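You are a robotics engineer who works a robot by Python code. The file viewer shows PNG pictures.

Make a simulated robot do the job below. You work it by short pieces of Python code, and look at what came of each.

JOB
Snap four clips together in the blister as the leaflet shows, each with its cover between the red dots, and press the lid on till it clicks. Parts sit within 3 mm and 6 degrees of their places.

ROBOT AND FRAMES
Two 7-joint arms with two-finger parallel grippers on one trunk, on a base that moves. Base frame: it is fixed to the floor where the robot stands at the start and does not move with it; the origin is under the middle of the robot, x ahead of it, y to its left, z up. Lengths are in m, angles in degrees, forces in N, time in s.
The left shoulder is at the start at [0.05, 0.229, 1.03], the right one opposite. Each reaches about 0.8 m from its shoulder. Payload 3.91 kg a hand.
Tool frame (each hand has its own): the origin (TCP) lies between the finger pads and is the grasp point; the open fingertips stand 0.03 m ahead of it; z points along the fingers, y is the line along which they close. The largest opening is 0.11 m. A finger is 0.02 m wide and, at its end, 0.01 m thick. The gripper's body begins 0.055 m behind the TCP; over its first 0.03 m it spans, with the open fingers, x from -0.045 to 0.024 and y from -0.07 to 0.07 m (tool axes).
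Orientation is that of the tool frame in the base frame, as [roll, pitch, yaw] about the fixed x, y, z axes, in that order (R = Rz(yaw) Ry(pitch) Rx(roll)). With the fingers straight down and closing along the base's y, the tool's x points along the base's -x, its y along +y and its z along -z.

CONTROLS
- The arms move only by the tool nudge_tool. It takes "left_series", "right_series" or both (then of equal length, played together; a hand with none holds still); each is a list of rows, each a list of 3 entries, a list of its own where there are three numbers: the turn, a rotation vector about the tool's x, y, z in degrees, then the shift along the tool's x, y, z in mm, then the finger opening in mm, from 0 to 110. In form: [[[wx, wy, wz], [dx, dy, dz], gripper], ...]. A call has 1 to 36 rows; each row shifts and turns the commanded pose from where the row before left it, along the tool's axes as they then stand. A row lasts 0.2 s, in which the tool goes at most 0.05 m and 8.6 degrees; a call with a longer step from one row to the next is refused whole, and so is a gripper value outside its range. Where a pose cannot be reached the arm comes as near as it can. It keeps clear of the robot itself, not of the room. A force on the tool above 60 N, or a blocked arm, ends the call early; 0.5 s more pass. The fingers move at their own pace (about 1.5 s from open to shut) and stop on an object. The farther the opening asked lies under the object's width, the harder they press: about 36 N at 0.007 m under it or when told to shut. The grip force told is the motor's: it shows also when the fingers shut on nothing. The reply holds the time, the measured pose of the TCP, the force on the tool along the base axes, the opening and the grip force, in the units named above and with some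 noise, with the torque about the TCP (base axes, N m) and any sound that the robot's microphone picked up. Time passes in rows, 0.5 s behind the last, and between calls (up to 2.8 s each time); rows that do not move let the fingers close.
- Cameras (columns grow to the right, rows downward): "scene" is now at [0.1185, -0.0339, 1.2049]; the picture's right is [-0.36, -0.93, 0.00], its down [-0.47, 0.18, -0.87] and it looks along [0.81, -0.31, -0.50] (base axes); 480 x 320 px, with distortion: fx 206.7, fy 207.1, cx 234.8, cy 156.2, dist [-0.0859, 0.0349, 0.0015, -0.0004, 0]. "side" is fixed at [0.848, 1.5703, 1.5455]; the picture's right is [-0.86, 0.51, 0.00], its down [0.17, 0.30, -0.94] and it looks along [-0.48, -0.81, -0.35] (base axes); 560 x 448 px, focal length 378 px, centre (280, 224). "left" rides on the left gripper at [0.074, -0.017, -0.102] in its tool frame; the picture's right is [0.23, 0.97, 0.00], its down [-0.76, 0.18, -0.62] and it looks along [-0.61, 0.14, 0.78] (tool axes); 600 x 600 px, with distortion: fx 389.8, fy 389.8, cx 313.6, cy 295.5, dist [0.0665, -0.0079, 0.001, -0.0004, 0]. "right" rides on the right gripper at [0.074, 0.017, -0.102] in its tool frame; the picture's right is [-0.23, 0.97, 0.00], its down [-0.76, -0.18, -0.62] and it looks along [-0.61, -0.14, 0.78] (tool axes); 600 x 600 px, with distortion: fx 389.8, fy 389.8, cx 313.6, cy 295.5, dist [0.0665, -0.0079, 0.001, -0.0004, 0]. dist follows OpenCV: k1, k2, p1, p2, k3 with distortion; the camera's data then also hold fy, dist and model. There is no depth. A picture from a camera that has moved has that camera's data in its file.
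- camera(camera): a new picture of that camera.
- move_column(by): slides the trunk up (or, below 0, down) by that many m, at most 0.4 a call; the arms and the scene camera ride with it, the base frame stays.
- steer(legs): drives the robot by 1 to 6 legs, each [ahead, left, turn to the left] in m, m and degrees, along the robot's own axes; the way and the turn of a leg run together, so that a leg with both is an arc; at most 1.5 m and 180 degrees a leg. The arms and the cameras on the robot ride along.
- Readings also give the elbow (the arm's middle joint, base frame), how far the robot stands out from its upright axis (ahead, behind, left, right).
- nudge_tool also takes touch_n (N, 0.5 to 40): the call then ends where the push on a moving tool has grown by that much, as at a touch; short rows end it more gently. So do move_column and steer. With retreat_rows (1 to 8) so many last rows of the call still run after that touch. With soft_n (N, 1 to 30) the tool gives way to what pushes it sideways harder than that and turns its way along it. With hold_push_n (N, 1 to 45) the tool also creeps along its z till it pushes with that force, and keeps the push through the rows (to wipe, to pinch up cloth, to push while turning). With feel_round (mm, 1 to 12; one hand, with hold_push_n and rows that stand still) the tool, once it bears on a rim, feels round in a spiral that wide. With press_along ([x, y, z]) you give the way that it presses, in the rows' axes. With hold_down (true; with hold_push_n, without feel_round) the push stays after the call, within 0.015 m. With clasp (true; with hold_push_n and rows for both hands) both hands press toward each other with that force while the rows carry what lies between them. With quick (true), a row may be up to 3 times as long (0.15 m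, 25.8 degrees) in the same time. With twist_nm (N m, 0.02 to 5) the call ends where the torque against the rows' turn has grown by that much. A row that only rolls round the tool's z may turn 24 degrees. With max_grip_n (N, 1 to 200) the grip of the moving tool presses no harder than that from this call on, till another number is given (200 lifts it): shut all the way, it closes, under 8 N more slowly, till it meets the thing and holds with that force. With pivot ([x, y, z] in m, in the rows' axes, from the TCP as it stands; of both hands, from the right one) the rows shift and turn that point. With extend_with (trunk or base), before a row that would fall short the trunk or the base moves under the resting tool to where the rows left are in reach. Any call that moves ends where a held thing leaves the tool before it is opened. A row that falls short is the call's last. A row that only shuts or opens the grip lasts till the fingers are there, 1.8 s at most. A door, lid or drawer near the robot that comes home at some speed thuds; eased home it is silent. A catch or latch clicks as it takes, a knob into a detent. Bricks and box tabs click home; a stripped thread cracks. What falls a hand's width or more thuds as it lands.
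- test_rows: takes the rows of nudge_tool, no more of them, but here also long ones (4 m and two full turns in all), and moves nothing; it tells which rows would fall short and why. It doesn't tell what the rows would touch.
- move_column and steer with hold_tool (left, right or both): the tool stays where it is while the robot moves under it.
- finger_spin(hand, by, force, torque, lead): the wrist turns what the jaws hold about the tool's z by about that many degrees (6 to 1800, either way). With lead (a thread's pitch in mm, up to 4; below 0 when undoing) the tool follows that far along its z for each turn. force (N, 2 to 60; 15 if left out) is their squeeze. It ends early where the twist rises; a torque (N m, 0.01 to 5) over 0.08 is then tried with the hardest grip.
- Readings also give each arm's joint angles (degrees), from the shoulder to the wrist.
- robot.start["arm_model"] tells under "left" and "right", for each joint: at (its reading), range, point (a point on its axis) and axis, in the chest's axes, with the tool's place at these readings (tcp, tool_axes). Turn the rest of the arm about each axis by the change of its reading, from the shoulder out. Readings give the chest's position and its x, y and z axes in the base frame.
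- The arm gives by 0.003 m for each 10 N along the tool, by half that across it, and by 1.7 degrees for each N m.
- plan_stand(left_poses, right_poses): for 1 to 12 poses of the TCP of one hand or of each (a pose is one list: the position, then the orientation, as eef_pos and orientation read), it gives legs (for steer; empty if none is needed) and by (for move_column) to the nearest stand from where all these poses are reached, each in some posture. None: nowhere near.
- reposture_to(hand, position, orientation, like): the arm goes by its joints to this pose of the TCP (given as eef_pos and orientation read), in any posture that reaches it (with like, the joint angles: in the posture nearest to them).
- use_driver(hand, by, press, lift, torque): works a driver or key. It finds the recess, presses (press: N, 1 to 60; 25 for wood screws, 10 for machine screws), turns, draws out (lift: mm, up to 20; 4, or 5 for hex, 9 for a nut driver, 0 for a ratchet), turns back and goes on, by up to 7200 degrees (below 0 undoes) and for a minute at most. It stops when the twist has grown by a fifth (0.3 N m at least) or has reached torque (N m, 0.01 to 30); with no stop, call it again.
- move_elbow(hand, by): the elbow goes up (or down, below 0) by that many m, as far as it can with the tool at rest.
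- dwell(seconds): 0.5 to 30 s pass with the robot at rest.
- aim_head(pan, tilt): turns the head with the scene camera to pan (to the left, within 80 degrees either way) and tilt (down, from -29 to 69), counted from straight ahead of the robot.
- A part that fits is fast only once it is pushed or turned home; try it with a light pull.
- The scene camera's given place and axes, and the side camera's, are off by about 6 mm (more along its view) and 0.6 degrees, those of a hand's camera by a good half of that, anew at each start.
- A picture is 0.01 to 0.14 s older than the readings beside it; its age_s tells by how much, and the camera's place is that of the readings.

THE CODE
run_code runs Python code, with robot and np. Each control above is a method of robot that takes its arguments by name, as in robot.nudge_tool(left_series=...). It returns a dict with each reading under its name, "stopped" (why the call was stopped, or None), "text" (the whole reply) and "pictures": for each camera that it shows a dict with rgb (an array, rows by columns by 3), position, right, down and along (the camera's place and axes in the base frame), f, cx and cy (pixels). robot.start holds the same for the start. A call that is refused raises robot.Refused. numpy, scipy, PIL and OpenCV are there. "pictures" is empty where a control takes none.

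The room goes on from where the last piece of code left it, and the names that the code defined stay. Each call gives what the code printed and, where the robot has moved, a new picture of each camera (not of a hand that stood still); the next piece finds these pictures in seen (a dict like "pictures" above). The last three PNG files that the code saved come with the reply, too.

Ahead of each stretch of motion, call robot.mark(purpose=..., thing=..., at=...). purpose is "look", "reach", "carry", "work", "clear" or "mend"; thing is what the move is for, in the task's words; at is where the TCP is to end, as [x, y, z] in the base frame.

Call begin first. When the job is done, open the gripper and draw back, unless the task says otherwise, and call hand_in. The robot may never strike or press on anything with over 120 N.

Request:
begin()

```text
The code runs in /workdir/runs/start0.
clock: 0.0
left_eef_pos: [0.4147, -0.0251, 1.0549]
left_orientation: [-180.0, 0.0, 179.9]
left_force: [0.4, 0.5, -0.2]
left_wrist_torque: [-0.01, 0.0, -0.02]
left_opening: 0.1098
left_gripper_force: 0.1
left_joint angles: [104.4, 4.9, -67.8, 79.4, 101.0, -115.2, 79.8]
left_elbow: [0.3486, 0.2359, 1.1168]
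right_eef_pos: [0.2999, -0.3346, 1.052]
right_orientation: [180.0, 0.1, 179.9]
right_force: [0.7, -0.3, 0.5]
right_wrist_torque: [0.0, 0.01, -0.03]
right_opening: 0.1103
right_gripper_force: 0.0
right_joint angles: [1.2, 114.9, 29.3, 119.0, -52.8, 101.6, -140.8]
right_elbow: [0.0671, -0.5048, 1.166]
trunk travel left (down, up): [-0.25, 0.253]
robot x, y, heading: [-0.0, -0.0034, -0.1]
stands out: [0.461, 0.295, 0.303, 0.579]
chest position: [0.0005, 0.0007, 1.0309]
chest axes: [[1.0, 0.0, 0.0], [0.0, 1.0, 0.0], [0.0, 0.0, 1.0]]
head pan, tilt: [-20.8, 30.1]
at 0 s; pictures: scene, right, left, side
```

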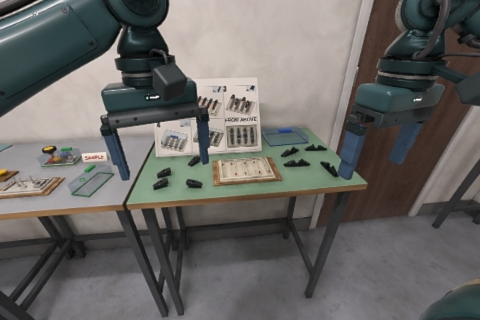

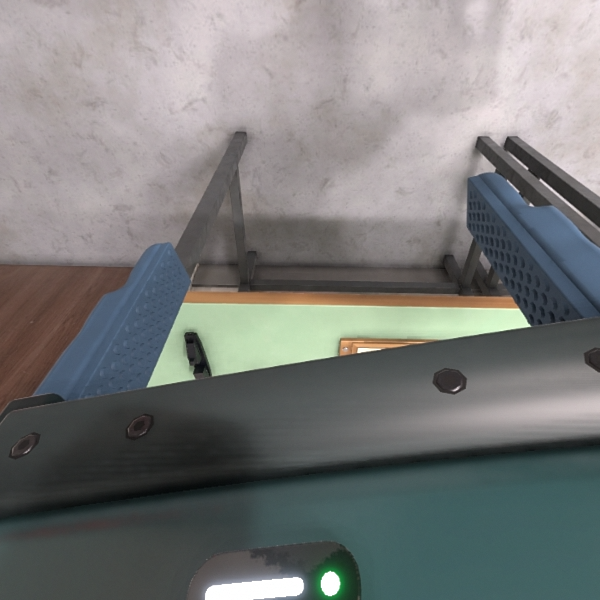

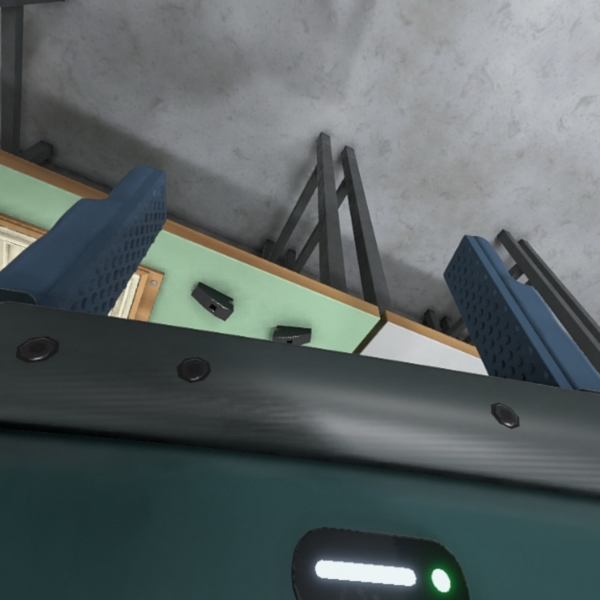

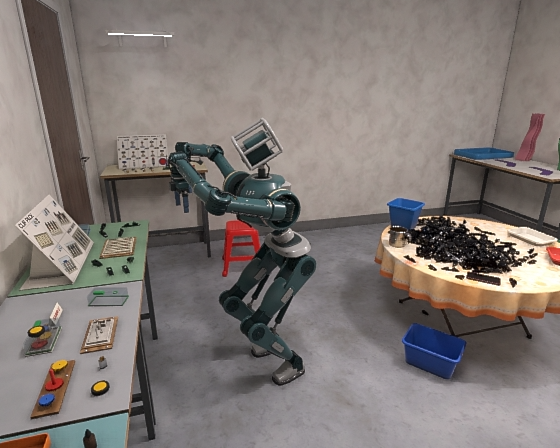

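```python
import numpy as np, cv2, json
from PIL import Image
print(robot.start.keys())
for k,v in robot.start.items():
    if k not in ('pictures','text'): print(k,v)
P=robot.start['pictures']
for k,v in P.items():
    print(k,{a:(b if a!='rgb' else b.shape) for a,b in v.items()})
def crop(img,box,s,name):
    x0,y0,x1,y1=box
    c=img[y0:y1,x0:x1]
    c=cv2.resize(c,None,fx=s,fy=s,interpolation=cv2.INTER_CUBIC)
    Image.fromarray(c).save(name)
crop(P['scene']['rgb'],(130,65,370,215),5,'a.png')
crop(P['side']['rgb'],(0,180,180,420),5,'b.png')
```

```text
dict_keys(['stopped', 'text', 'clock', 'left_eef_pos', 'left_orientation', 'left_force', 'left_wrist_torque', 'left_opening', 'left_gripper_force', 'left_joint angles', 'left_elbow', 'right_eef_pos', 'right_orientation', 'right_force', 'right_wrist_torque', 'right_opening', 'right_gripper_force', 'right_joint angles', 'right_elbow', 'trunk travel left (down, up)', 'robot x, y, heading', 'stands out', 'chest position', 'chest axes', 'head pan, tilt', 'pictures', 'arm_model'])
stopped None
clock 0.0
left_eef_pos [0.4147, -0.0251, 1.0549]
left_orientation [-180.0, 0.0, 179.9]
left_force [0.4, 0.5, -0.2]
left_wrist_torque [-0.01, 0.0, -0.02]
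left_opening 0.1098
left_gripper_force 0.1
left_joint angles [104.4, 4.9, -67.8, 79.4, 101.0, -115.2, 79.8]
left_elbow [0.3486, 0.2359, 1.1168]
right_eef_pos [0.2999, -0.3346, 1.052]
right_orientation [180.0, 0.1, 179.9]
right_force [0.7, -0.3, 0.5]
right_wrist_torque [0.0, 0.01, -0.03]
right_opening 0.1103
right_gripper_force 0.0
right_joint angles [1.2, 114.9, 29.3, 119.0, -52.8, 101.6, -140.8]
right_elbow [0.0671, -0.5048, 1.166]
trunk travel left (down, up) [-0.25, 0.253]
robot x, y, heading [-0.0, -0.0034, -0.1]
stands out [0.461, 0.295, 0.303, 0.579]
chest position [0.0005, 0.0007, 1.0309]
chest axes [[1.0, 0.0, 0.0], [0.0, 1.0, 0.0], [0.0, 0.0, 1.0]]
head pan, tilt [-20.8, 30.1]
arm_model {'left': {'at': [104.43, 4.87, -67.76, 79.4, 101.01, -115.17, 79.84], 'range': [[-66.0, 170.0], [-23.0, 147.0], [-147.0, 147.0], [2.0, 144.0], [-164.0, 164.0], [-115.0, 115.0], [-172.0, 172.0]], 'point': [[0.05, 0.1646, 0.0], [0.05, 0.229, 0.0], [0.1397, 0.2369, 0.0231], [0.3488, 0.2369, 0.0847], [0.3831, 0.1564, 0.129], [0.4157, -0.0253, 0.2157], [0.4157, -0.0253, 0.1607]], 'axis': [[0.0, -1.0, 0.0], [-0.2492, 0.0, 0.9685], [-0.965, -0.085, -0.2483], [0.2618, -0.3771, -0.8884], [-0.1598, 0.8909, -0.4252], [-0.9843, -0.1765, 0.0], [0.0, -0.0001, 1.0]], 'slides': [False, False, False, False, False, False, False], 'tcp': [0.4157, -0.0253, 0.0257], 'tool_axes': [[-1.0, -0.0002, 0.0], [-0.0002, 1.0, 0.0001], [0.0, 0.0001, -1.0]]}, 'right': {'at': [1.2, 114.92, 29.3, 118.97, -52.8, 101.55, -140.76], 'range': [[-66.0, 170.0], [-23.0, 147.0], [-147.0, 147.0], [2.0, 144.0], [-164.0, 164.0], [-115.0, 115.0], [-172.0, 172.0]], 'point': [[0.05, -0.1646, 0.0], [0.05, -0.229, 0.0], [0.0492, -0.3133, 0.0392], [0.0645, -0.506, 0.1398], [0.1456, -0.4604, 0.1709], [0.3004, -0.334, 0.2117], [0.3004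, -0.334, 0.1567]], 'axis': [[0.0, -1.0, 0.0], [-0.9998, 0.0, -0.021], [-0.0088, -0.9069, 0.4212], [-0.5059, 0.3674, 0.7804], [0.7589, 0.6197, 0.2002], [-0.6325, 0.7746, 0.0001], [-0.0001, 0.0, -1.0]], 'slides': [False, False, False, False, False, False, False], 'tcp': [0.3004, -0.334, 0.0217], 'tool_axes': [[-1.0, 0.0001, 0.0001], [0.0001, 1.0, 0.0], [-0.0001, 0.0, -1.0]]}}
scene {'position': array([ 0.1185, -0.0339,  1.2049]), 'right': array([-0.3553, -0.9348,  0.    ]), 'down': array([-0.4684,  0.178 , -0.8654]), 'along': array([ 0.8089, -0.3075, -0.5011]), 'f': 206.7, 'cx': 234.8, 'cy': 156.2, 'fy': 207.1, 'dist': array([-0.0859,  0.0349,  0.0015, -0.0004,  0.    ]), 'model': 'radial', 'age_s': 0.108, 'rgb': (320, 480, 3)}
right {'position': array([ 0.2257, -0.3171,  1.1527]), 'right': array([2.283e-01, 9.736e-01, 2.000e-04]), 'down': array([ 0.7615, -0.1787,  0.6231]), 'along': array([ 0.6068, -0.1421, -0.7821]), 'f': 389.8, 'cx': 313.6, 'cy': 295.5, 'fy': 389.8, 'dist': array([ 0.0665, -0.0079,  0.001 , -0.0004,  0.    ]), 'model': 'radial', 'age_s': 0.116, 'rgb': (600, 600, 3)}
left {'position': array([ 0.3428, -0.0425,  1.1582]), 'right': array([-2.266e-01,  9.740e-01,  4.000e-04]), 'down': array([0.7623, 0.177 , 0.6226]), 'along': array([ 0.6064,  0.1414, -0.7825]), 'f': 389.8, 'cx': 313.6, 'cy': 295.5, 'fy': 389.8, 'dist': array([ 0.0665, -0.0079,  0.001 , -0.0004,  0.    ]), 'model': 'radial', 'age_s': 0.112, 'rgb': (600, 600, 3)}
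side {'position': array([0.848 , 1.5703, 1.5455]), 'right': array([-0.8622,  0.5066,  0.    ]), 'down': array([ 0.1748,  0.2975, -0.9386]), 'along': array([-0.4755, -0.8092, -0.3451]), 'f': 377.9, 'cx': 280.0, 'cy': 224.0, 'age_s': 0.111, 'rgb': (448, 560, 3)}
at 0 s; pictures: a.png, b.png
```

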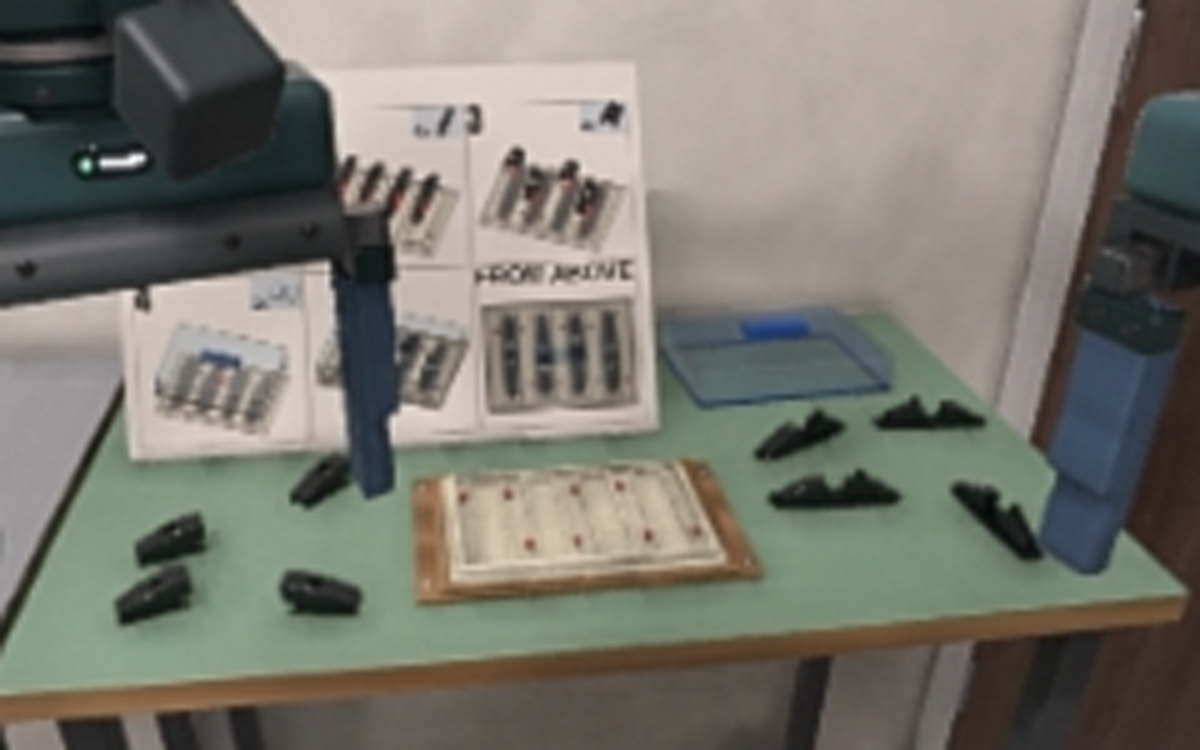

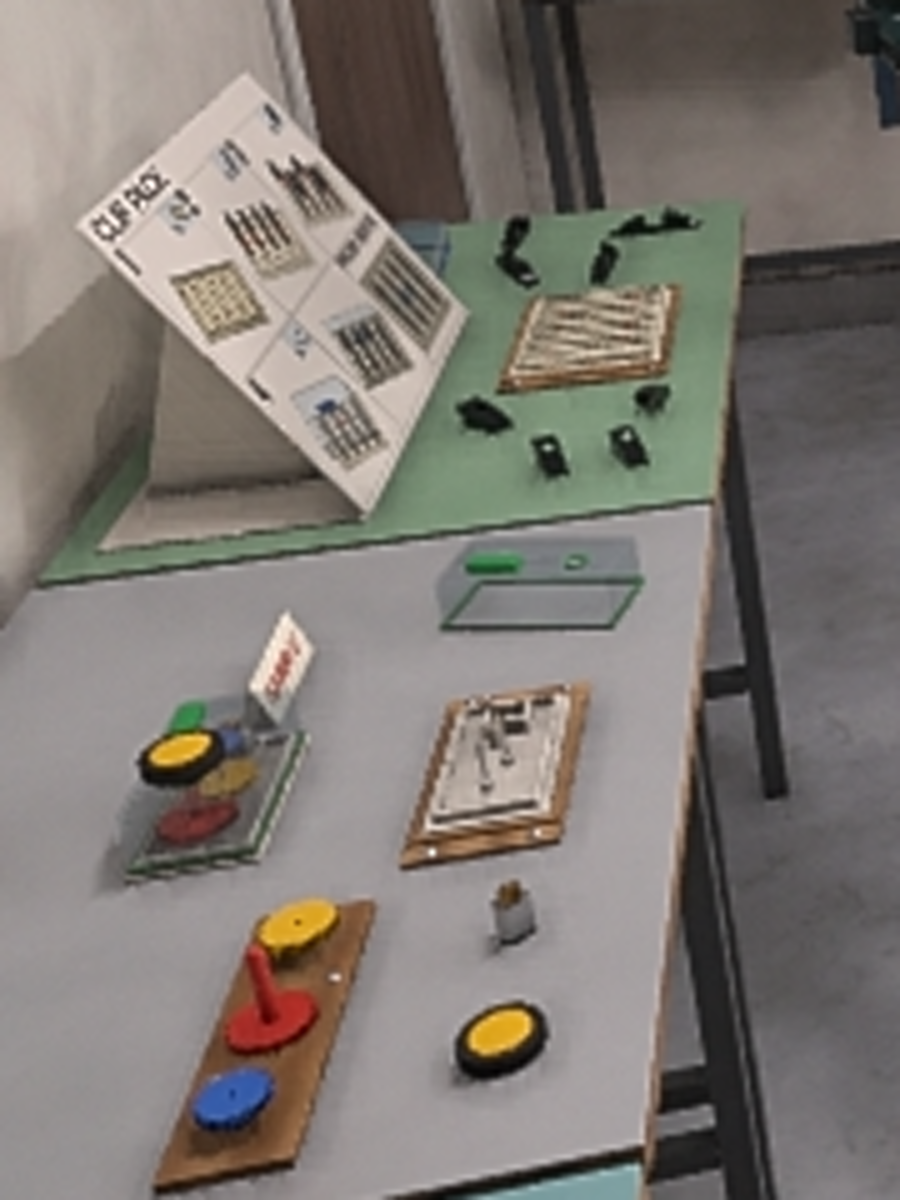

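```python
from scipy.spatial.transform import Rotation as Rot
def Kof(c):
    return np.array([[c['f'],0,c['cx']],[0,c.get('fy',c['f']),c['cy']],[0,0,1.]]), np.array(c.get('dist',np.zeros(5)),float)
def Rof(c):
    R=np.array([c['right'],c['down'],c['along']],float).T
    U,_,Vt=np.linalg.svd(R); return U@Vt
def ray(c,uv):
    K,d=Kof(c)
    p=cv2.undistortPointsIter(np.array(uv,float).reshape(-1,1,2),K,d,None,None,(3,50,1e-9)).reshape(-1,2)
    v=np.c_[p,np.ones(len(p))]@Rof(c).T
    return v/np.linalg.norm(v,axis=1,keepdims=True)
def proj(c,X):
    K,d=Kof(c)
    Xc=(np.array(X,float).reshape(-1,3)-c['position'])@Rof(c)
    return cv2.projectPoints(Xc,np.zeros(3),np.zeros(3),K,d)[0].reshape(-1,2)
def onz(c,uv,z):
    v=ray(c,uv); t=(z-c['position'][2])/v[:,2]
    return c['position']+v*t[:,None]
def tri(obs):
    A=np.zeros((3,3));b=np.zeros(3)
    for c,uv in obs:
        v=ray(c,uv)[0]; M=np.eye(3)-np.outer(v,v); A+=M; b+=M@c['position']
    X=np.linalg.solve(A,b)
    return X,[np.round(proj(c,X)[0]-uv,1) for c,uv in obs]
S,D,L,R_=P['scene'],P['side'],P['left'],P['right']
sa=lambda x,y:(130+(x+.5)/5-.5,65+(y+.5)/5-.5)
sb=lambda x,y:(0+(x+.5)/5-.5,180+(y+.5)/5-.5)
print('board FL',tri([(S,sa(418,603)),(D,sb(668,372)),(L,(164,273))]))
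print('board FR',tri([(S,sa(762,572)),(D,sb(682,285)),(R_,(340,339))]))
print('board BL',tri([(S,sa(414,481)),(D,sb(499,386))]))
print('table FR',tri([(S,sa(1186,595)),(D,sb(743,201))]))
print('table FL',tri([(S,(125.5,204)),(D,sb(712,498)),(L,(380,316))]))
print('cover',tri([(S,sa(320,592)),(D,sb(652,398)),(L,(213,300))]))
print('cover',tri([(S,sa(155,595)),(D,sb(629,445)),(L,(292,335))]))
print('leaflet BL',tri([(S,sa(133,460)),(D,sb(366,517))]))
print('leaflet BR',tri([(S,sa(660,430)),(D,sb(469,314))]))
print('leaflet TR',tri([(S,sa(634,63)),(D,sb(246,73))]))
crop(L['rgb'],(0,180,340,380),4,'a.png')
crop(R_['rgb'],(150,280,450,400),4,'b.png')
```

```text
board FL (array([ 0.62330763, -0.15017747,  0.80621901]), [array([-1. , -0.8]), array([0.8, 0.7]), array([-4.7,  0.2])])
board FR (array([ 0.56962687, -0.36649924,  0.80848701]), [array([-0.7, -0.3]), array([0.7, 0.3]), array([-2. ,  1.8])])
board BL (array([ 0.76319298, -0.19070986,  0.80883978]), [array([ 0.2, -1.1]), array([0.6, 0.7])])
table FR (array([ 0.45469017, -0.62556124,  0.80055017]), [array([ 0.1, -0.7]), array([0.2, 0.3])])
table FL (array([0.6360006 , 0.10639257, 0.79915247]), [array([-0.5, -1. ]), array([1.1, 0.6]), array([-2.6,  0.9])])
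cover (array([ 0.64764062, -0.09426903,  0.80999206]), [array([-0.8, -0.2]), array([0.6, 0.5]), array([-3.6,  1.1])])
cover (array([0.6807588 , 0.0038687 , 0.81263753]), [array([-0.9, -0.9]), array([1.2, 0.9]), array([-4. ,  1.5])])
leaflet BL (array([0.88298554, 0.00682491, 0.80265341]), [array([ 0.2, -1. ]), array([0.7, 0.8])])
leaflet BR (array([ 0.76937443, -0.39829544,  0.80674999]), [array([ 0.1, -0.6]), array([0.3, 0.4])])
leaflet TR (array([ 0.9148452 , -0.43189261,  1.06826777]), [array([ 0.1, -0.5]), array([0.1, 0.5])])
at 0 s; pictures: a.png, b.png
```

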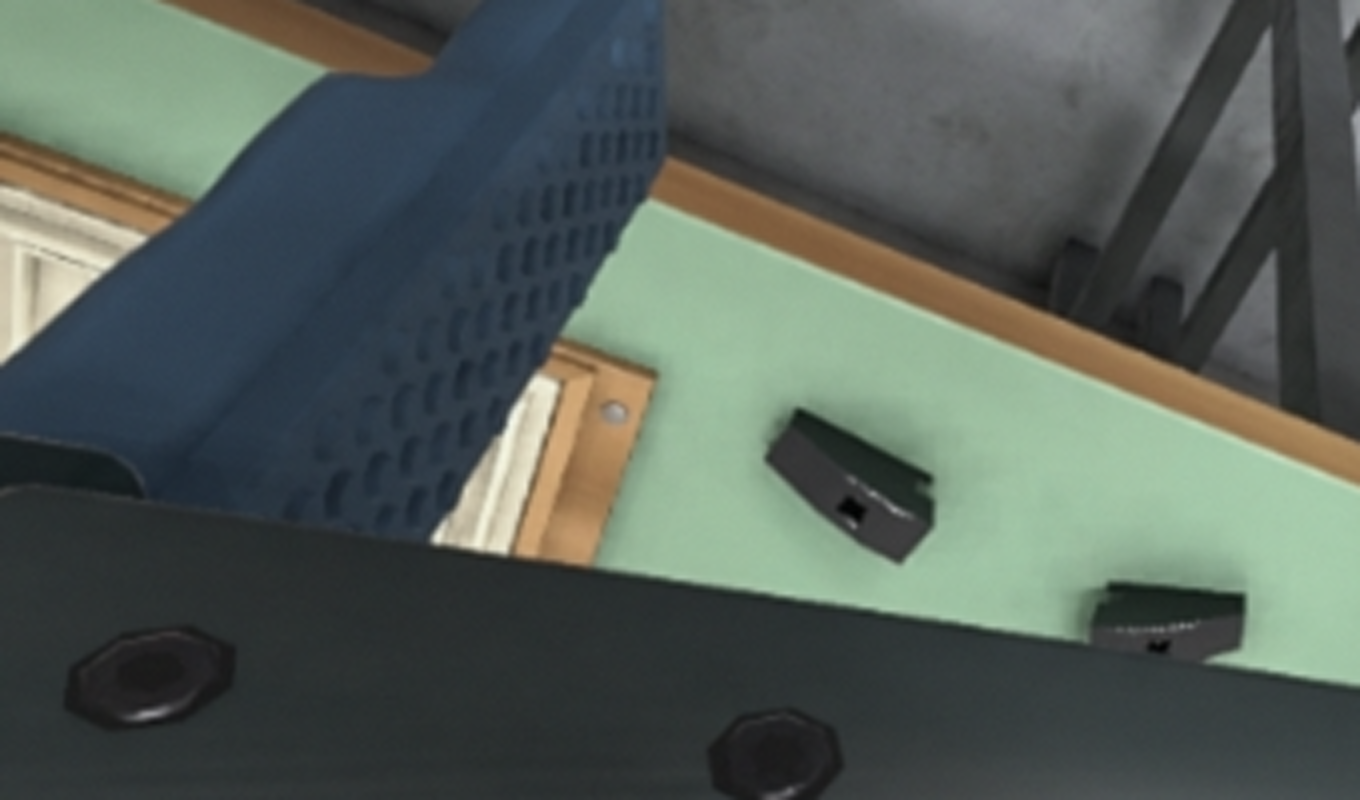

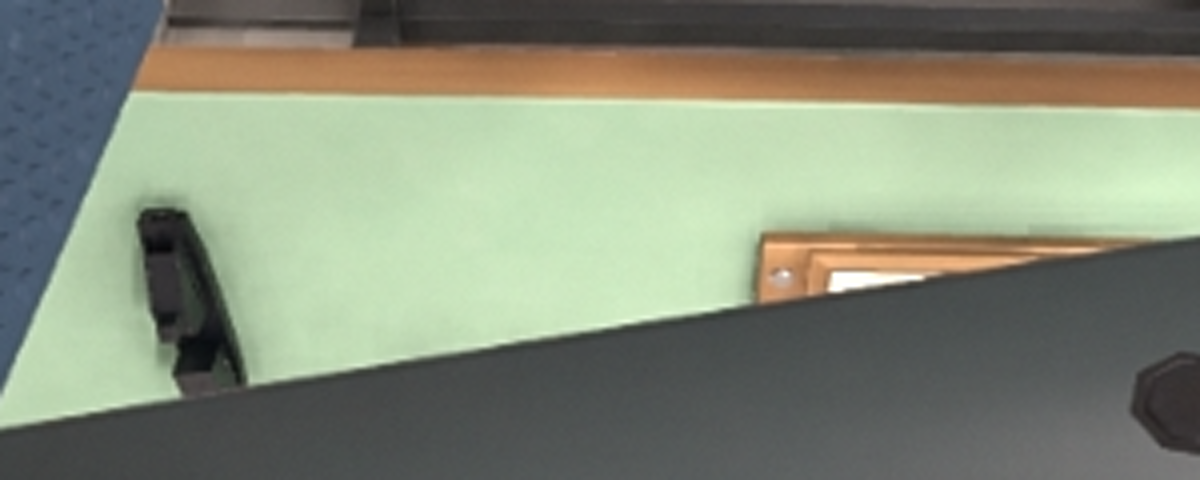

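```python
th=np.radians(-13.9)
U=np.array([np.cos(th),np.sin(th),0]);V=np.array([-np.sin(th),np.cos(th),0])
uv=lambda X:np.round(np.c_[np.atleast_2d(X)@U,np.atleast_2d(X)@V,np.atleast_2d(X)[:,2]],4)
pts={'c1':(320,592),'c2':(155,595),'c3':(172,538),'c4':(325,478),
 'b1a':(772,500),'b1b':(900,495),'b2a':(758,455),'b2b':(843,425),'b3a':(877,423),'b3b':(985,422),'b4a':(955,487),'b4b':(1037,556),
 'lidFL':(703,407),'lidFR':(890,388),'lidBL':(677,348),'lidBR':(840,335),'boFL':(418,600),'boFR':(762,572),'boBL':(414,481),'boBR':(703,461)}
for k,p in pts.items():
    X=onz(S,sa(*p),0.81 if k[0] in 'cb' else 0.802); print(k,np.round(X,3),uv(X))
print('tab',uv(np.array([[0.636,0.106,.8],[0.4547,-0.6256,.8],[0.883,0.0068,.8],[0.769,-0.398,.8],[0.915,-0.432,1.068]])))
def W(u,v,z): return u*U+v*V+np.array([0,0,z])
o=[180,0,180-13.9]
lp=[list(W(0.69,0.06,0.84))+o,list(W(0.68,0.17,0.84))+o,list(W(0.8,0.09,0.84))+o,list(W(0.72,-0.17,0.85))+o,list(W(0.72,-0.05,0.95))+o]
rp=[list(W(0.72,-0.05,0.84))+o,list(W(0.66,-0.42,0.84))+o,list(W(0.8,-0.42,0.84))+o,list(W(0.92,-0.37,0.87))+o,list(W(0.92,-0.37,0.97))+o]
print(robot.plan_stand(left_poses=lp,right_poses=rp))
```

```text
c1 [[ 0.646 -0.097  0.81 ]] [[0.6501 0.0615 0.81  ]]
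c2 [[0.679 0.002 0.81 ]] [[0.6587 0.1648 0.81  ]]
c3 [[ 0.74  -0.013  0.81 ]] [[0.722 0.165 0.81 ]]
c4 [[ 0.781 -0.127  0.81 ]] [[0.7889 0.0647 0.81  ]]
b1a [[ 0.638 -0.42   0.81 ]] [[ 0.7197 -0.2542  0.81  ]]
b1b [[ 0.61  -0.511  0.81 ]] [[ 0.7147 -0.3497  0.81  ]]
b2a [[ 0.697 -0.445  0.81 ]] [[ 0.7834 -0.2644  0.81  ]]
b2b [[ 0.715 -0.537  0.81 ]] [[ 0.8225 -0.3493  0.81  ]]
b3a [[ 0.708 -0.565  0.81 ]] [[ 0.8226 -0.3788  0.81  ]]
b3b [[ 0.677 -0.652  0.81 ]] [[ 0.8139 -0.4703  0.81  ]]
b4a [[ 0.604 -0.557  0.81 ]] [[ 0.7202 -0.3957  0.81  ]]
b4b [[ 0.514 -0.549  0.81 ]] [[ 0.6304 -0.4096  0.81  ]]
lidFL [[ 0.796 -0.453  0.802]] [[ 0.8819 -0.2486  0.802 ]]
lidFR [[ 0.77  -0.629  0.802]] [[ 0.8987 -0.4258  0.802 ]]
lidBL [[ 0.914 -0.491  0.802]] [[ 1.0047 -0.2568  0.802 ]]
lidBR [[ 0.886 -0.658  0.802]] [[ 1.0178 -0.4264  0.802 ]]
boFL [[ 0.616 -0.152  0.81 ]] [[6.349e-01 7.000e-04 8.100e-01]]
boFR [[ 0.566 -0.366  0.81 ]] [[ 0.637  -0.2198  0.81  ]]
boBL [[ 0.754 -0.187  0.81 ]] [[ 7.767e-01 -8.000e-04  8.100e-01]]
boBR [[ 0.704 -0.401  0.81 ]] [[ 0.7796 -0.2197  0.81  ]]
tab [[ 0.5919  0.2557  0.8   ]
 [ 0.5917 -0.498   0.8   ]
 [ 0.8555  0.2187  0.8   ]
 [ 0.8421 -0.2016  0.8   ]
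 [ 0.992  -0.1995  1.068 ]]
{'stopped': None, 'text': 'legs: [[0.3, -0.225, 0.0]]\nby: 0.1', 'legs': [[0.3, -0.225, 0.0]], 'by': 0.1, 'pictures': {}}
at 0 s; pictures: scene, side
```

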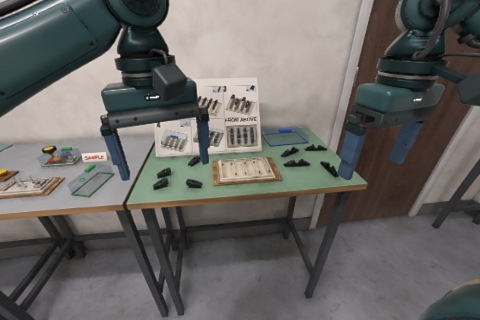

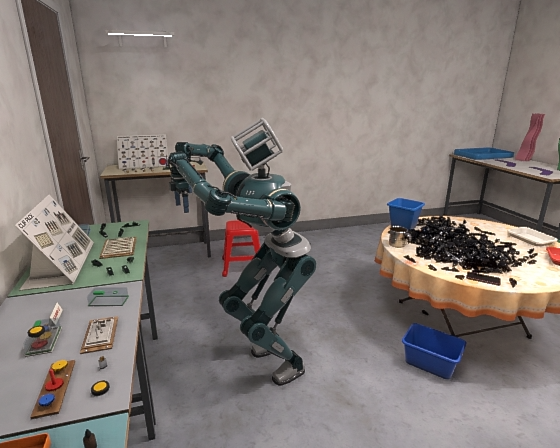

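```python
from scipy.optimize import least_squares
AM=robot.start['arm_model']
def fk(h,q):
    m=AM[h]; T=np.eye(4); pts=[]
    for i in range(7):
        a=np.array(m['axis'][i]);a=a/np.linalg.norm(a);p=np.array(m['point'][i])
        Rr=Rot.from_rotvec(a*np.radians(q[i]-m['at'][i])).as_matrix()
        pts.append(T[:3,:3]@p+T[:3,3])
        Ti=np.eye(4);Ti[:3,:3]=Rr;Ti[:3,3]=p-Rr@p
        T=T@Ti
    return T[:3,:3]@np.array(m['tcp'])+T[:3,3], T[:3,:3]@np.array(m['tool_axes']).T, np.array(pts)
def ik(h,p,Rm,q0,w=0.002):
    rg=np.array(AM[h]['range']);mid=rg.mean(1);hw=(rg[:,1]-rg[:,0])/2
    def f(q):
        pp,RR,_=fk(h,q)
        return np.r_[(pp-p)*10,Rot.from_matrix(RR@Rm.T).as_rotvec()*3,w*((q-mid)/hw)**3*10]
    r=least_squares(f,np.clip(q0,rg[:,0]+1,rg[:,1]-1),bounds=(rg[:,0],rg[:,1]))
    pp,RR,pts=fk(h,r.x)
    return np.round(r.x),round(np.linalg.norm(pp-p)*1000,1),round(np.degrees(np.linalg.norm(Rot.from_matrix(RR@Rm.T).as_rotvec())),1),np.round(pts[3],2)
def Rd(yaw): return Rot.from_euler('xyz',[180,0,yaw],degrees=True).as_matrix()
for cz in (1.03,1.13):
  st=np.array([0.33,-0.13,cz]); print('chest',st)
  for h,name,p,yaws in [('right','pocketL',(0.707,-0.05,0.84),(0,180)),('right','pocketR',(0.707,-0.17,0.84),(0,180)),('right','pocketL hi',(0.707,-0.05,0.93),(0,180)),('right','b1',(0.717,-0.30,0.83),(90,-90)),('right','b3',(0.82,-0.425,0.83),(90,-90)),('right','b4',(0.675,-0.40,0.83),(10,190)),('right','lid',(0.95,-0.34,0.87),(90,-90)),('right','lidon',(0.707,-0.11,0.9),(90,-90)),
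      ('left','c1',(0.65,0.06,0.83),(90,-90,180)),('left','c3',(0.72,0.165,0.83),(120,-60)),('left','pockR',(0.707,-0.17,0.86),(0,180)),('left','pockL',(0.707,-0.05,0.86),(0,180))]:
    for y in yaws:
        print(h,name,y,*ik(h,np.array(p)-st,Rd(y),np.array(AM[h]['at'])*np.array([1,1,1,1,1,1,0]) ))
```

```text
chest [ 0.33 -0.13  1.03]
right pocketL 0 [-66. 147.  70. 123. -77.  60.  85.] 134.9 14.3 [ 0.3  -0.38  0.1 ]
right pocketL 180 [-66. 147.  70. 123. -77.  60. -95.] 134.9 14.3 [ 0.3  -0.38  0.1 ]
right pocketR 0 [-66. 147.  67. 120. -77.  67.  81.] 48.2 5.4 [ 0.3  -0.38  0.1 ]
right pocketR 180 [-66. 147.  67. 120. -77.  67. -99.] 48.2 5.4 [ 0.3  -0.38  0.1 ]
right pocketL hi 0 [-66. 147.  82. 119. -71.  71.  84.] 121.7 14.1 [ 0.3  -0.38  0.11]
right pocketL hi 180 [-66. 147.  82. 119. -71.  71. -96.] 121.7 14.1 [ 0.3  -0.38  0.11]
right b1 90 [-56. 142.  48. 119. -75.  61. -22.] 0.0 0.0 [ 0.27 -0.41  0.13]
right b1 -90 [-55. 143.  46. 119. -74.  60. 157.] 0.0 0.0 [ 0.27 -0.4   0.14]
right b3 90 [-56. 137.  38.  94. -65.  63. -56.] 0.0 0.0 [ 0.25 -0.43  0.12]
right b3 -90 [-56. 138.  37.  94. -64.  62. 123.] 0.0 0.0 [ 0.25 -0.43  0.12]
right b4 10 [-39. 125.  28. 129. -78.  61.  46.] 0.0 0.0 [ 0.18 -0.48  0.13]
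right b4 190 [ -40.  124.   29.  129.  -79.   62. -134.] 0.0 0.0 [ 0.18 -0.48  0.13]
right lid 90 [-66. 147.  56.  74. -65.  71. -58.] 50.9 5.9 [ 0.3  -0.38  0.1 ]
right lid -90 [-66. 147.  56.  74. -65.  71. 122.] 50.9 5.9 [ 0.3  -0.38  0.1 ]
right lidon 90 [-66. 147.  78. 119. -72.  72.  -7.] 80.6 9.3 [ 0.3  -0.38  0.11]
right lidon -90 [-66. 147.  78. 119. -72.  72. 172.] 80.6 9.3 [ 0.3  -0.38  0.11]
left c1 90 [ 95.  57. -98. 134.  90. -85. -13.] 0.0 0.0 [0.24 0.48 0.01]
left c1 -90 [ 95.  57. -98. 134.  89. -85. 167.] 0.0 0.0 [0.24 0.48 0.01]
left c1 180 [ 95.  57. -98. 134.  90. -85.  77.] 0.0 0.0 [0.24 0.48 0.01]
left c3 120 [ 90.  69. -92. 118.  89. -88. -10.] 0.0 0.0 [ 0.18  0.51 -0.  ]
left c3 -60 [ 124.   58. -135.  126.   90.  -70. -172.] 35.2 8.2 [0.2  0.48 0.09]
left pockR 0 [101.   9. -98. 100. 100. -82. -91.] 0.0 0.0 [0.35 0.26 0.06]
left pockR 180 [102.   9. -98. 100. 100. -82.  89.] 0.0 0.0 [0.35 0.26 0.06]
left pockL 0 [102.  31. -99. 115.  98. -83. -97.] 0.0 0.0 [0.32 0.37 0.05]
left pockL 180 [ 103.   31. -100.  115.   98.  -82.   83.] 0.0 0.0 [0.32 0.37 0.06]
chest [ 0.33 -0.13  1.13]
right pocketL 0 [-66. 147.  57. 125. -85.  48.  86.] 167.4 15.2 [ 0.3  -0.38  0.1 ]
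right pocketL 180 [-66. 147.  57. 125. -85.  48. -94.] 167.4 15.2 [ 0.3  -0.38  0.1 ]
right pocketR 0 [-66. 147.  51. 123. -86.  51.  82.] 82.8 7.8 [ 0.3  -0.38  0.1 ]
right pocketR 180 [-66. 147.  51. 123. -86.  51. -98.] 82.8 7.8 [ 0.3  -0.38  0.1 ]
right pocketL hi 0 [-66. 147.  69. 123. -78.  59.  85.] 137.4 14.4 [ 0.3  -0.38  0.1 ]
right pocketL hi 180 [-66. 147.  69. 123. -78.  59. -95.] 137.4 14.4 [ 0.3  -0.38  0.1 ]
right b1 90 [-66. 147.  39. 117. -87.  48. -17.] 8.2 0.7 [ 0.3  -0.39  0.09]
right b1 -90 [-66. 147.  39. 117. -87.  48. 163.] 8.2 0.7 [ 0.3  -0.39  0.09]
right b3 90 [-66. 144.  29.  90. -64.  47. -57.] 0.0 0.0 [ 0.29 -0.4   0.09]
right b3 -90 [-66. 144.  29.  90. -64.  47. 123.] 0.0 0.0 [ 0.29 -0.4   0.09]
right b4 10 [-57. 131.  24. 125. -94.  46.  55.] 0.0 0.0 [ 0.24 -0.46  0.1 ]
right b4 190 [ -57.  131.   24.  125.  -94.   46. -125.] 0.0 0.0 [ 0.24 -0.46  0.1 ]
right lid 90 [-66. 147.  42.  81. -63.  54. -57.] 77.7 7.8 [ 0.3  -0.39  0.1 ]
right lid -90 [-66. 147.  42.  81. -63.  54. 123.] 77.7 7.8 [ 0.3  -0.39  0.1 ]
right lidon 90 [-66. 147.  63. 123. -81.  58.  -6.] 101.8 10.5 [ 0.3  -0.38  0.1 ]
right lidon -90 [-66. 147.  63. 122. -80.  58. 172.] 101.9 10.5 [ 0.3  -0.38  0.1 ]
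left c1 90 [ 72.  55. -95. 130.  70. -82. -14.] 0.0 0.0 [ 0.23  0.47 -0.06]
left c1 -90 [ 57.  55. -78. 130.  66. -90. 163.] 0.0 0.0 [ 0.21  0.47 -0.1 ]
left c1 180 [ 72.  56. -95. 130.  69. -82.  76.] 0.0 0.0 [ 0.23  0.47 -0.06]
left c3 120 [ 68.  66. -85. 115.  76. -80. -11.] 0.0 0.0 [ 0.18  0.51 -0.05]
left c3 -60 [ 116.   51. -147.  120.   81.  -52. -172.] 21.0 5.3 [0.24 0.46 0.07]
left pockR 0 [  86.    8. -100.   98.   84.  -80.  -90.] 0.0 0.0 [ 0.36  0.26 -0.03]
left pockR 180 [  86.    8. -100.   98.   84.  -80.   90.] 0.0 0.0 [ 0.36  0.26 -0.03]
left pockL 0 [  86.   31. -101.  113.   82.  -80.  -96.] 0.0 0.0 [ 0.33  0.37 -0.02]
left pockL 180 [  85.   31. -100.  113.   81.  -80.   84.] 0.0 0.0 [ 0.33  0.37 -0.03]
at 0 s; pictures: none, as the robot has not moved
```

```python
rng=np.random.default_rng(0)
st=np.array([0.33,-0.13,1.11])
def multi(h,p,Rm,n=25):
    rg=np.array(AM[h]['range']);out=[]
    for i in range(n):
        q0=rg[:,0]+rng.random(7)*(rg[:,1]-rg[:,0])
        q,e,a,el=ik(h,p,Rm,q0)
        if e<1 and a<0.5 and not any(np.abs(q-o[0]).max()<15 for o in out): out.append((q,el))
    return out
for name,p,y in [('pocketL',(0.707,-0.05,0.84),180),('b1',(0.717,-0.30,0.83),90),('b1',(0.717,-0.30,0.83),-90),('lid',(0.95,-0.34,0.87),90),('lid',(0.95,-0.34,0.87),-90)]:
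    print(name,y)
    for q,el in multi('right',np.array(p)-st,Rd(y)): print('   ',q,el)
print('start pose');
for q,el in multi('right',np.array([0.3,-0.335,0.022]),Rd(180)): print('   ',q,el)
```

```text
pocketL 180
    [ 85.   1. -99.  91.  84. -81.  90.] [ 0.36 -0.22 -0.03]
    [  88.    1. -102.   91.  -92.   78.  -89.] [ 0.36 -0.21 -0.02]
b1 90
    [-66. 146.  42. 117. -85.  52. -17.] [ 0.3  -0.39  0.09]
    [  83.   47. -100.  117. -101.   79.  -19.] [ 0.27 -0.44 -0.03]
    [-66. 146.  42. 117.  95. -52. 163.] [ 0.3  -0.39  0.09]
    [ 73.  47. -88. 117.  75. -86. 160.] [ 0.27 -0.44 -0.06]
b1 -90
    [ 81.  47. -96. 117.  78. -81. -19.] [ 0.27 -0.44 -0.04]
    [  77.   47.  -92.  117. -103.   84.  160.] [ 0.27 -0.44 -0.05]
    [-66. 146.  42. 117.  95. -52. -17.] [ 0.3  -0.39  0.09]
lid 90
    [ 88.  22. -97.  49. -86.  83. -63.] [ 0.34 -0.33 -0.01]
    [ 85.  22. -89.  49.  87. -86. 117.] [ 0.34 -0.33 -0.03]
    [  71.  -22.   53.   49.  123.   99. -109.] [ 0.33 -0.13 -0.08]
    [  96.  -23.  119.   49. -113.  -74.   69.] [ 0.34 -0.12  0.02]
lid -90
    [ 73. -22.  58.  49. 119.  97.  70.] [ 0.33 -0.13 -0.08]
    [ 85.  22. -89.  49.  87. -86. -63.] [ 0.34 -0.33 -0.03]
    [ 97. -23. 122.  49.  65.  74.  70.] [ 0.34 -0.13  0.03]
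    [ 88.  22. -97.  49. -86.  83. 117.] [ 0.34 -0.33 -0.01]
start pose
    [   6.  119.   22.  119.  -51.   98. -144.] [ 0.05 -0.5   0.16]
    [ 145.   75. -106.  119.  -59.  115. -131.] [ 0.11 -0.52  0.08]
    [  8. 121.  19. 119. 130. -96.  34.] [ 0.05 -0.49  0.17]
    [ 145.   75. -106.  119.  121. -115.   49.] [ 0.11 -0.52  0.08]
at 0 s; pictures: none, as the robot has not moved
```

```python
robot.mark(purpose="reach",thing="clip bodies on the work table",at=[0.50,-0.60,1.05])
r=robot.steer(legs=[[0.312,-0.168,-13.8]])
print(r['text'])
r=robot.aim_head(pan=-5,tilt=42)
print(r['text'])
```

```text
clock: 2.5
left_eef_pos: [0.6907, -0.3246, 1.0558]
left_orientation: [179.9, 0.0, 166.5]
left_force: [-0.3, -0.2, -0.6]
left_wrist_torque: [-0.02, 0.0, 0.04]
left_opening: 0.1098
left_gripper_force: 0.0
left_joint angles: [104.4, 4.9, -67.8, 79.4, 101.0, -115.2, 79.8]
left_elbow: [0.6865, -0.0513, 1.1153]
right_eef_pos: [0.5058, -0.5959, 1.0521]
right_orientation: [-180.0, -0.1, 166.3]
right_force: [-1.4, 0.0, -0.2]
right_wrist_torque: [-0.01, 0.01, -0.02]
right_opening: 0.1103
right_gripper_force: 0.0
right_joint angles: [1.2, 114.9, 29.3, 119.0, -52.8, 101.6, -140.8]
right_elbow: [0.2381, -0.7101, 1.166]
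trunk travel left (down, up): [-0.25, 0.253]
robot x, y, heading: [0.292, -0.1986, -13.8]
stands out: [0.461, 0.295, 0.303, 0.579]
chest position: [0.2924, -0.2011, 1.0288]
chest axes: [[0.9722, -0.2343, -0.0002], [0.2343, 0.9722, 0.0001], [0.0002, -0.0001, 1.0]]
head pan, tilt: [-20.8, 30.1]
clock: 3.7
left_eef_pos: [0.691, -0.3249, 1.0558]
left_orientation: [179.9, 0.0, 166.5]
left_force: [-0.3, -0.3, -0.2]
left_wrist_torque: [-0.01, 0.02, -0.03]
left_opening: 0.1098
left_gripper_force: 0.1
left_joint angles: [104.4, 4.9, -67.8, 79.4, 101.0, -115.2, 79.8]
left_elbow: [0.6865, -0.0513, 1.1153]
right_eef_pos: [0.5061, -0.5962, 1.0522]
right_orientation: [-180.0, -0.1, 166.3]
right_force: [0.3, -0.4, 0.3]
right_wrist_torque: [-0.03, 0.0, 0.04]
right_opening: 0.1103
right_gripper_force: 0.1
right_joint angles: [1.2, 114.9, 29.3, 119.0, -52.8, 101.6, -140.8]
right_elbow: [0.2364, -0.7115, 1.1665]
trunk travel left (down, up): [-0.25, 0.253]
robot x, y, heading: [0.2924, -0.1989, -13.8]
stands out: [0.461, 0.295, 0.303, 0.579]
chest position: [0.2927, -0.2013, 1.0288]
chest axes: [[0.9721, -0.2345, 0.0], [0.2345, 0.9721, 0.0], [0.0, 0.0, 1.0]]
head pan, tilt: [-5.1, 41.9]
at 4 s; pictures: scene, right, left, side
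```

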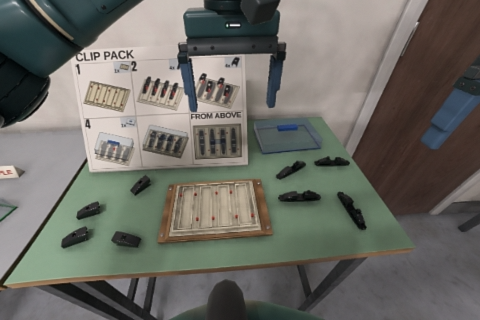

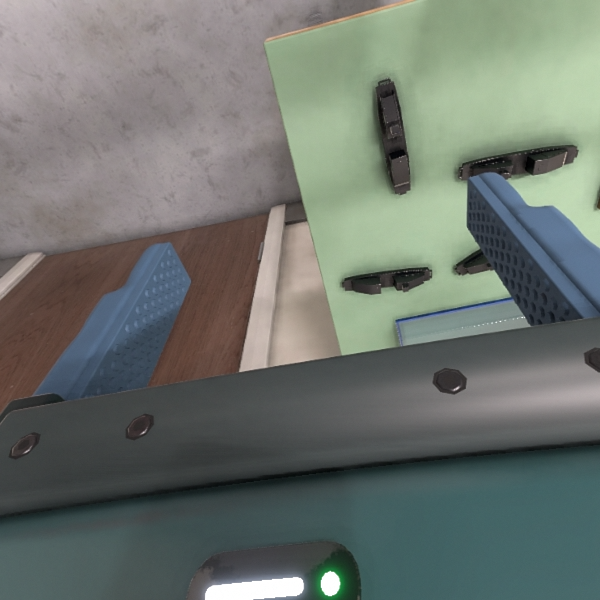

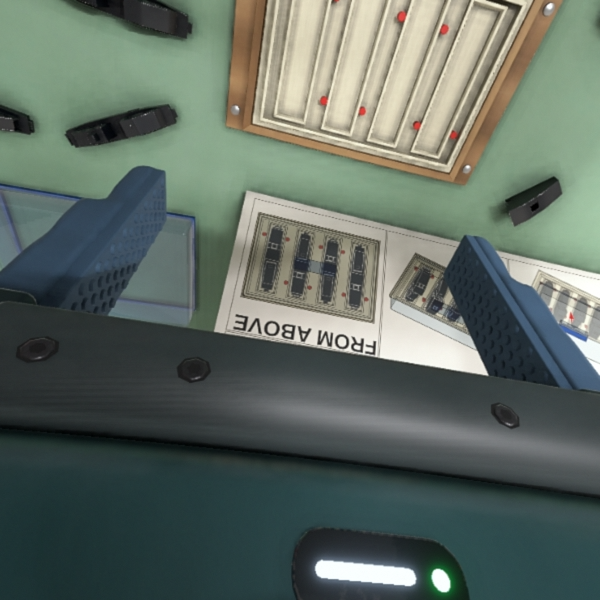

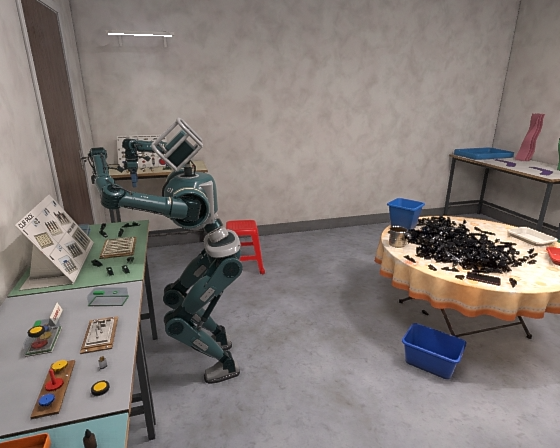

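```python
def snap(cam,n=6):
    ims=[];cs=[]
    for i in range(n):
        c=robot.camera(camera=cam)['pictures'][cam]; ims.append(c['rgb'].astype(np.float32)); cs.append(c)
    c=dict(cs[-1]); c['rgb']=np.clip(np.mean(ims,0)+.5,0,255).astype(np.uint8); c['rgbf']=np.mean(ims,0)
    for k in('position','right','down','along'): c[k]=np.mean([x[k] for x in cs],0)
    c['spread']=np.std([x['position'] for x in cs],0)
    return c
S1=snap('scene');L1=snap('left');R1=snap('right')
print(S1['position'],S1['spread'],L1['position'],L1['spread'],R1['position'],R1['spread'])
def gam(im,g): return (255*(im/255.)**g).astype(np.uint8)
def crop(img,box,s,name,g=1,rot=False):
    x0,y0,x1,y1=box
    c=img[y0:y1,x0:x1].astype(np.float32)
    c=np.clip(cv2.resize(c,None,fx=s,fy=s,interpolation=cv2.INTER_CUBIC),0,255)
    c=gam(c,g)
    if rot: c=c[::-1,::-1]
    Image.fromarray(c).save(name)
crop(S1['rgbf'],(68,40,256,176),7,'a.png')
crop(L1['rgbf'],(220,190,480,370),5,'b.png',0.8,True)
crop(R1['rgbf'],(330,65,600,310),5,'c.png',0.55,True)
```

```text
[ 0.4045 -0.237   1.186 ] [0.00000000e+00 2.77555756e-17 0.00000000e+00] [ 0.6157 -0.3238  1.1574] [0.00000000e+00 5.55111512e-17 0.00000000e+00] [ 0.4381 -0.5647  1.1545] [0.00000000e+00 1.11022302e-16 2.22044605e-16]
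at 4 s; pictures: a.png, b.png, c.png
```

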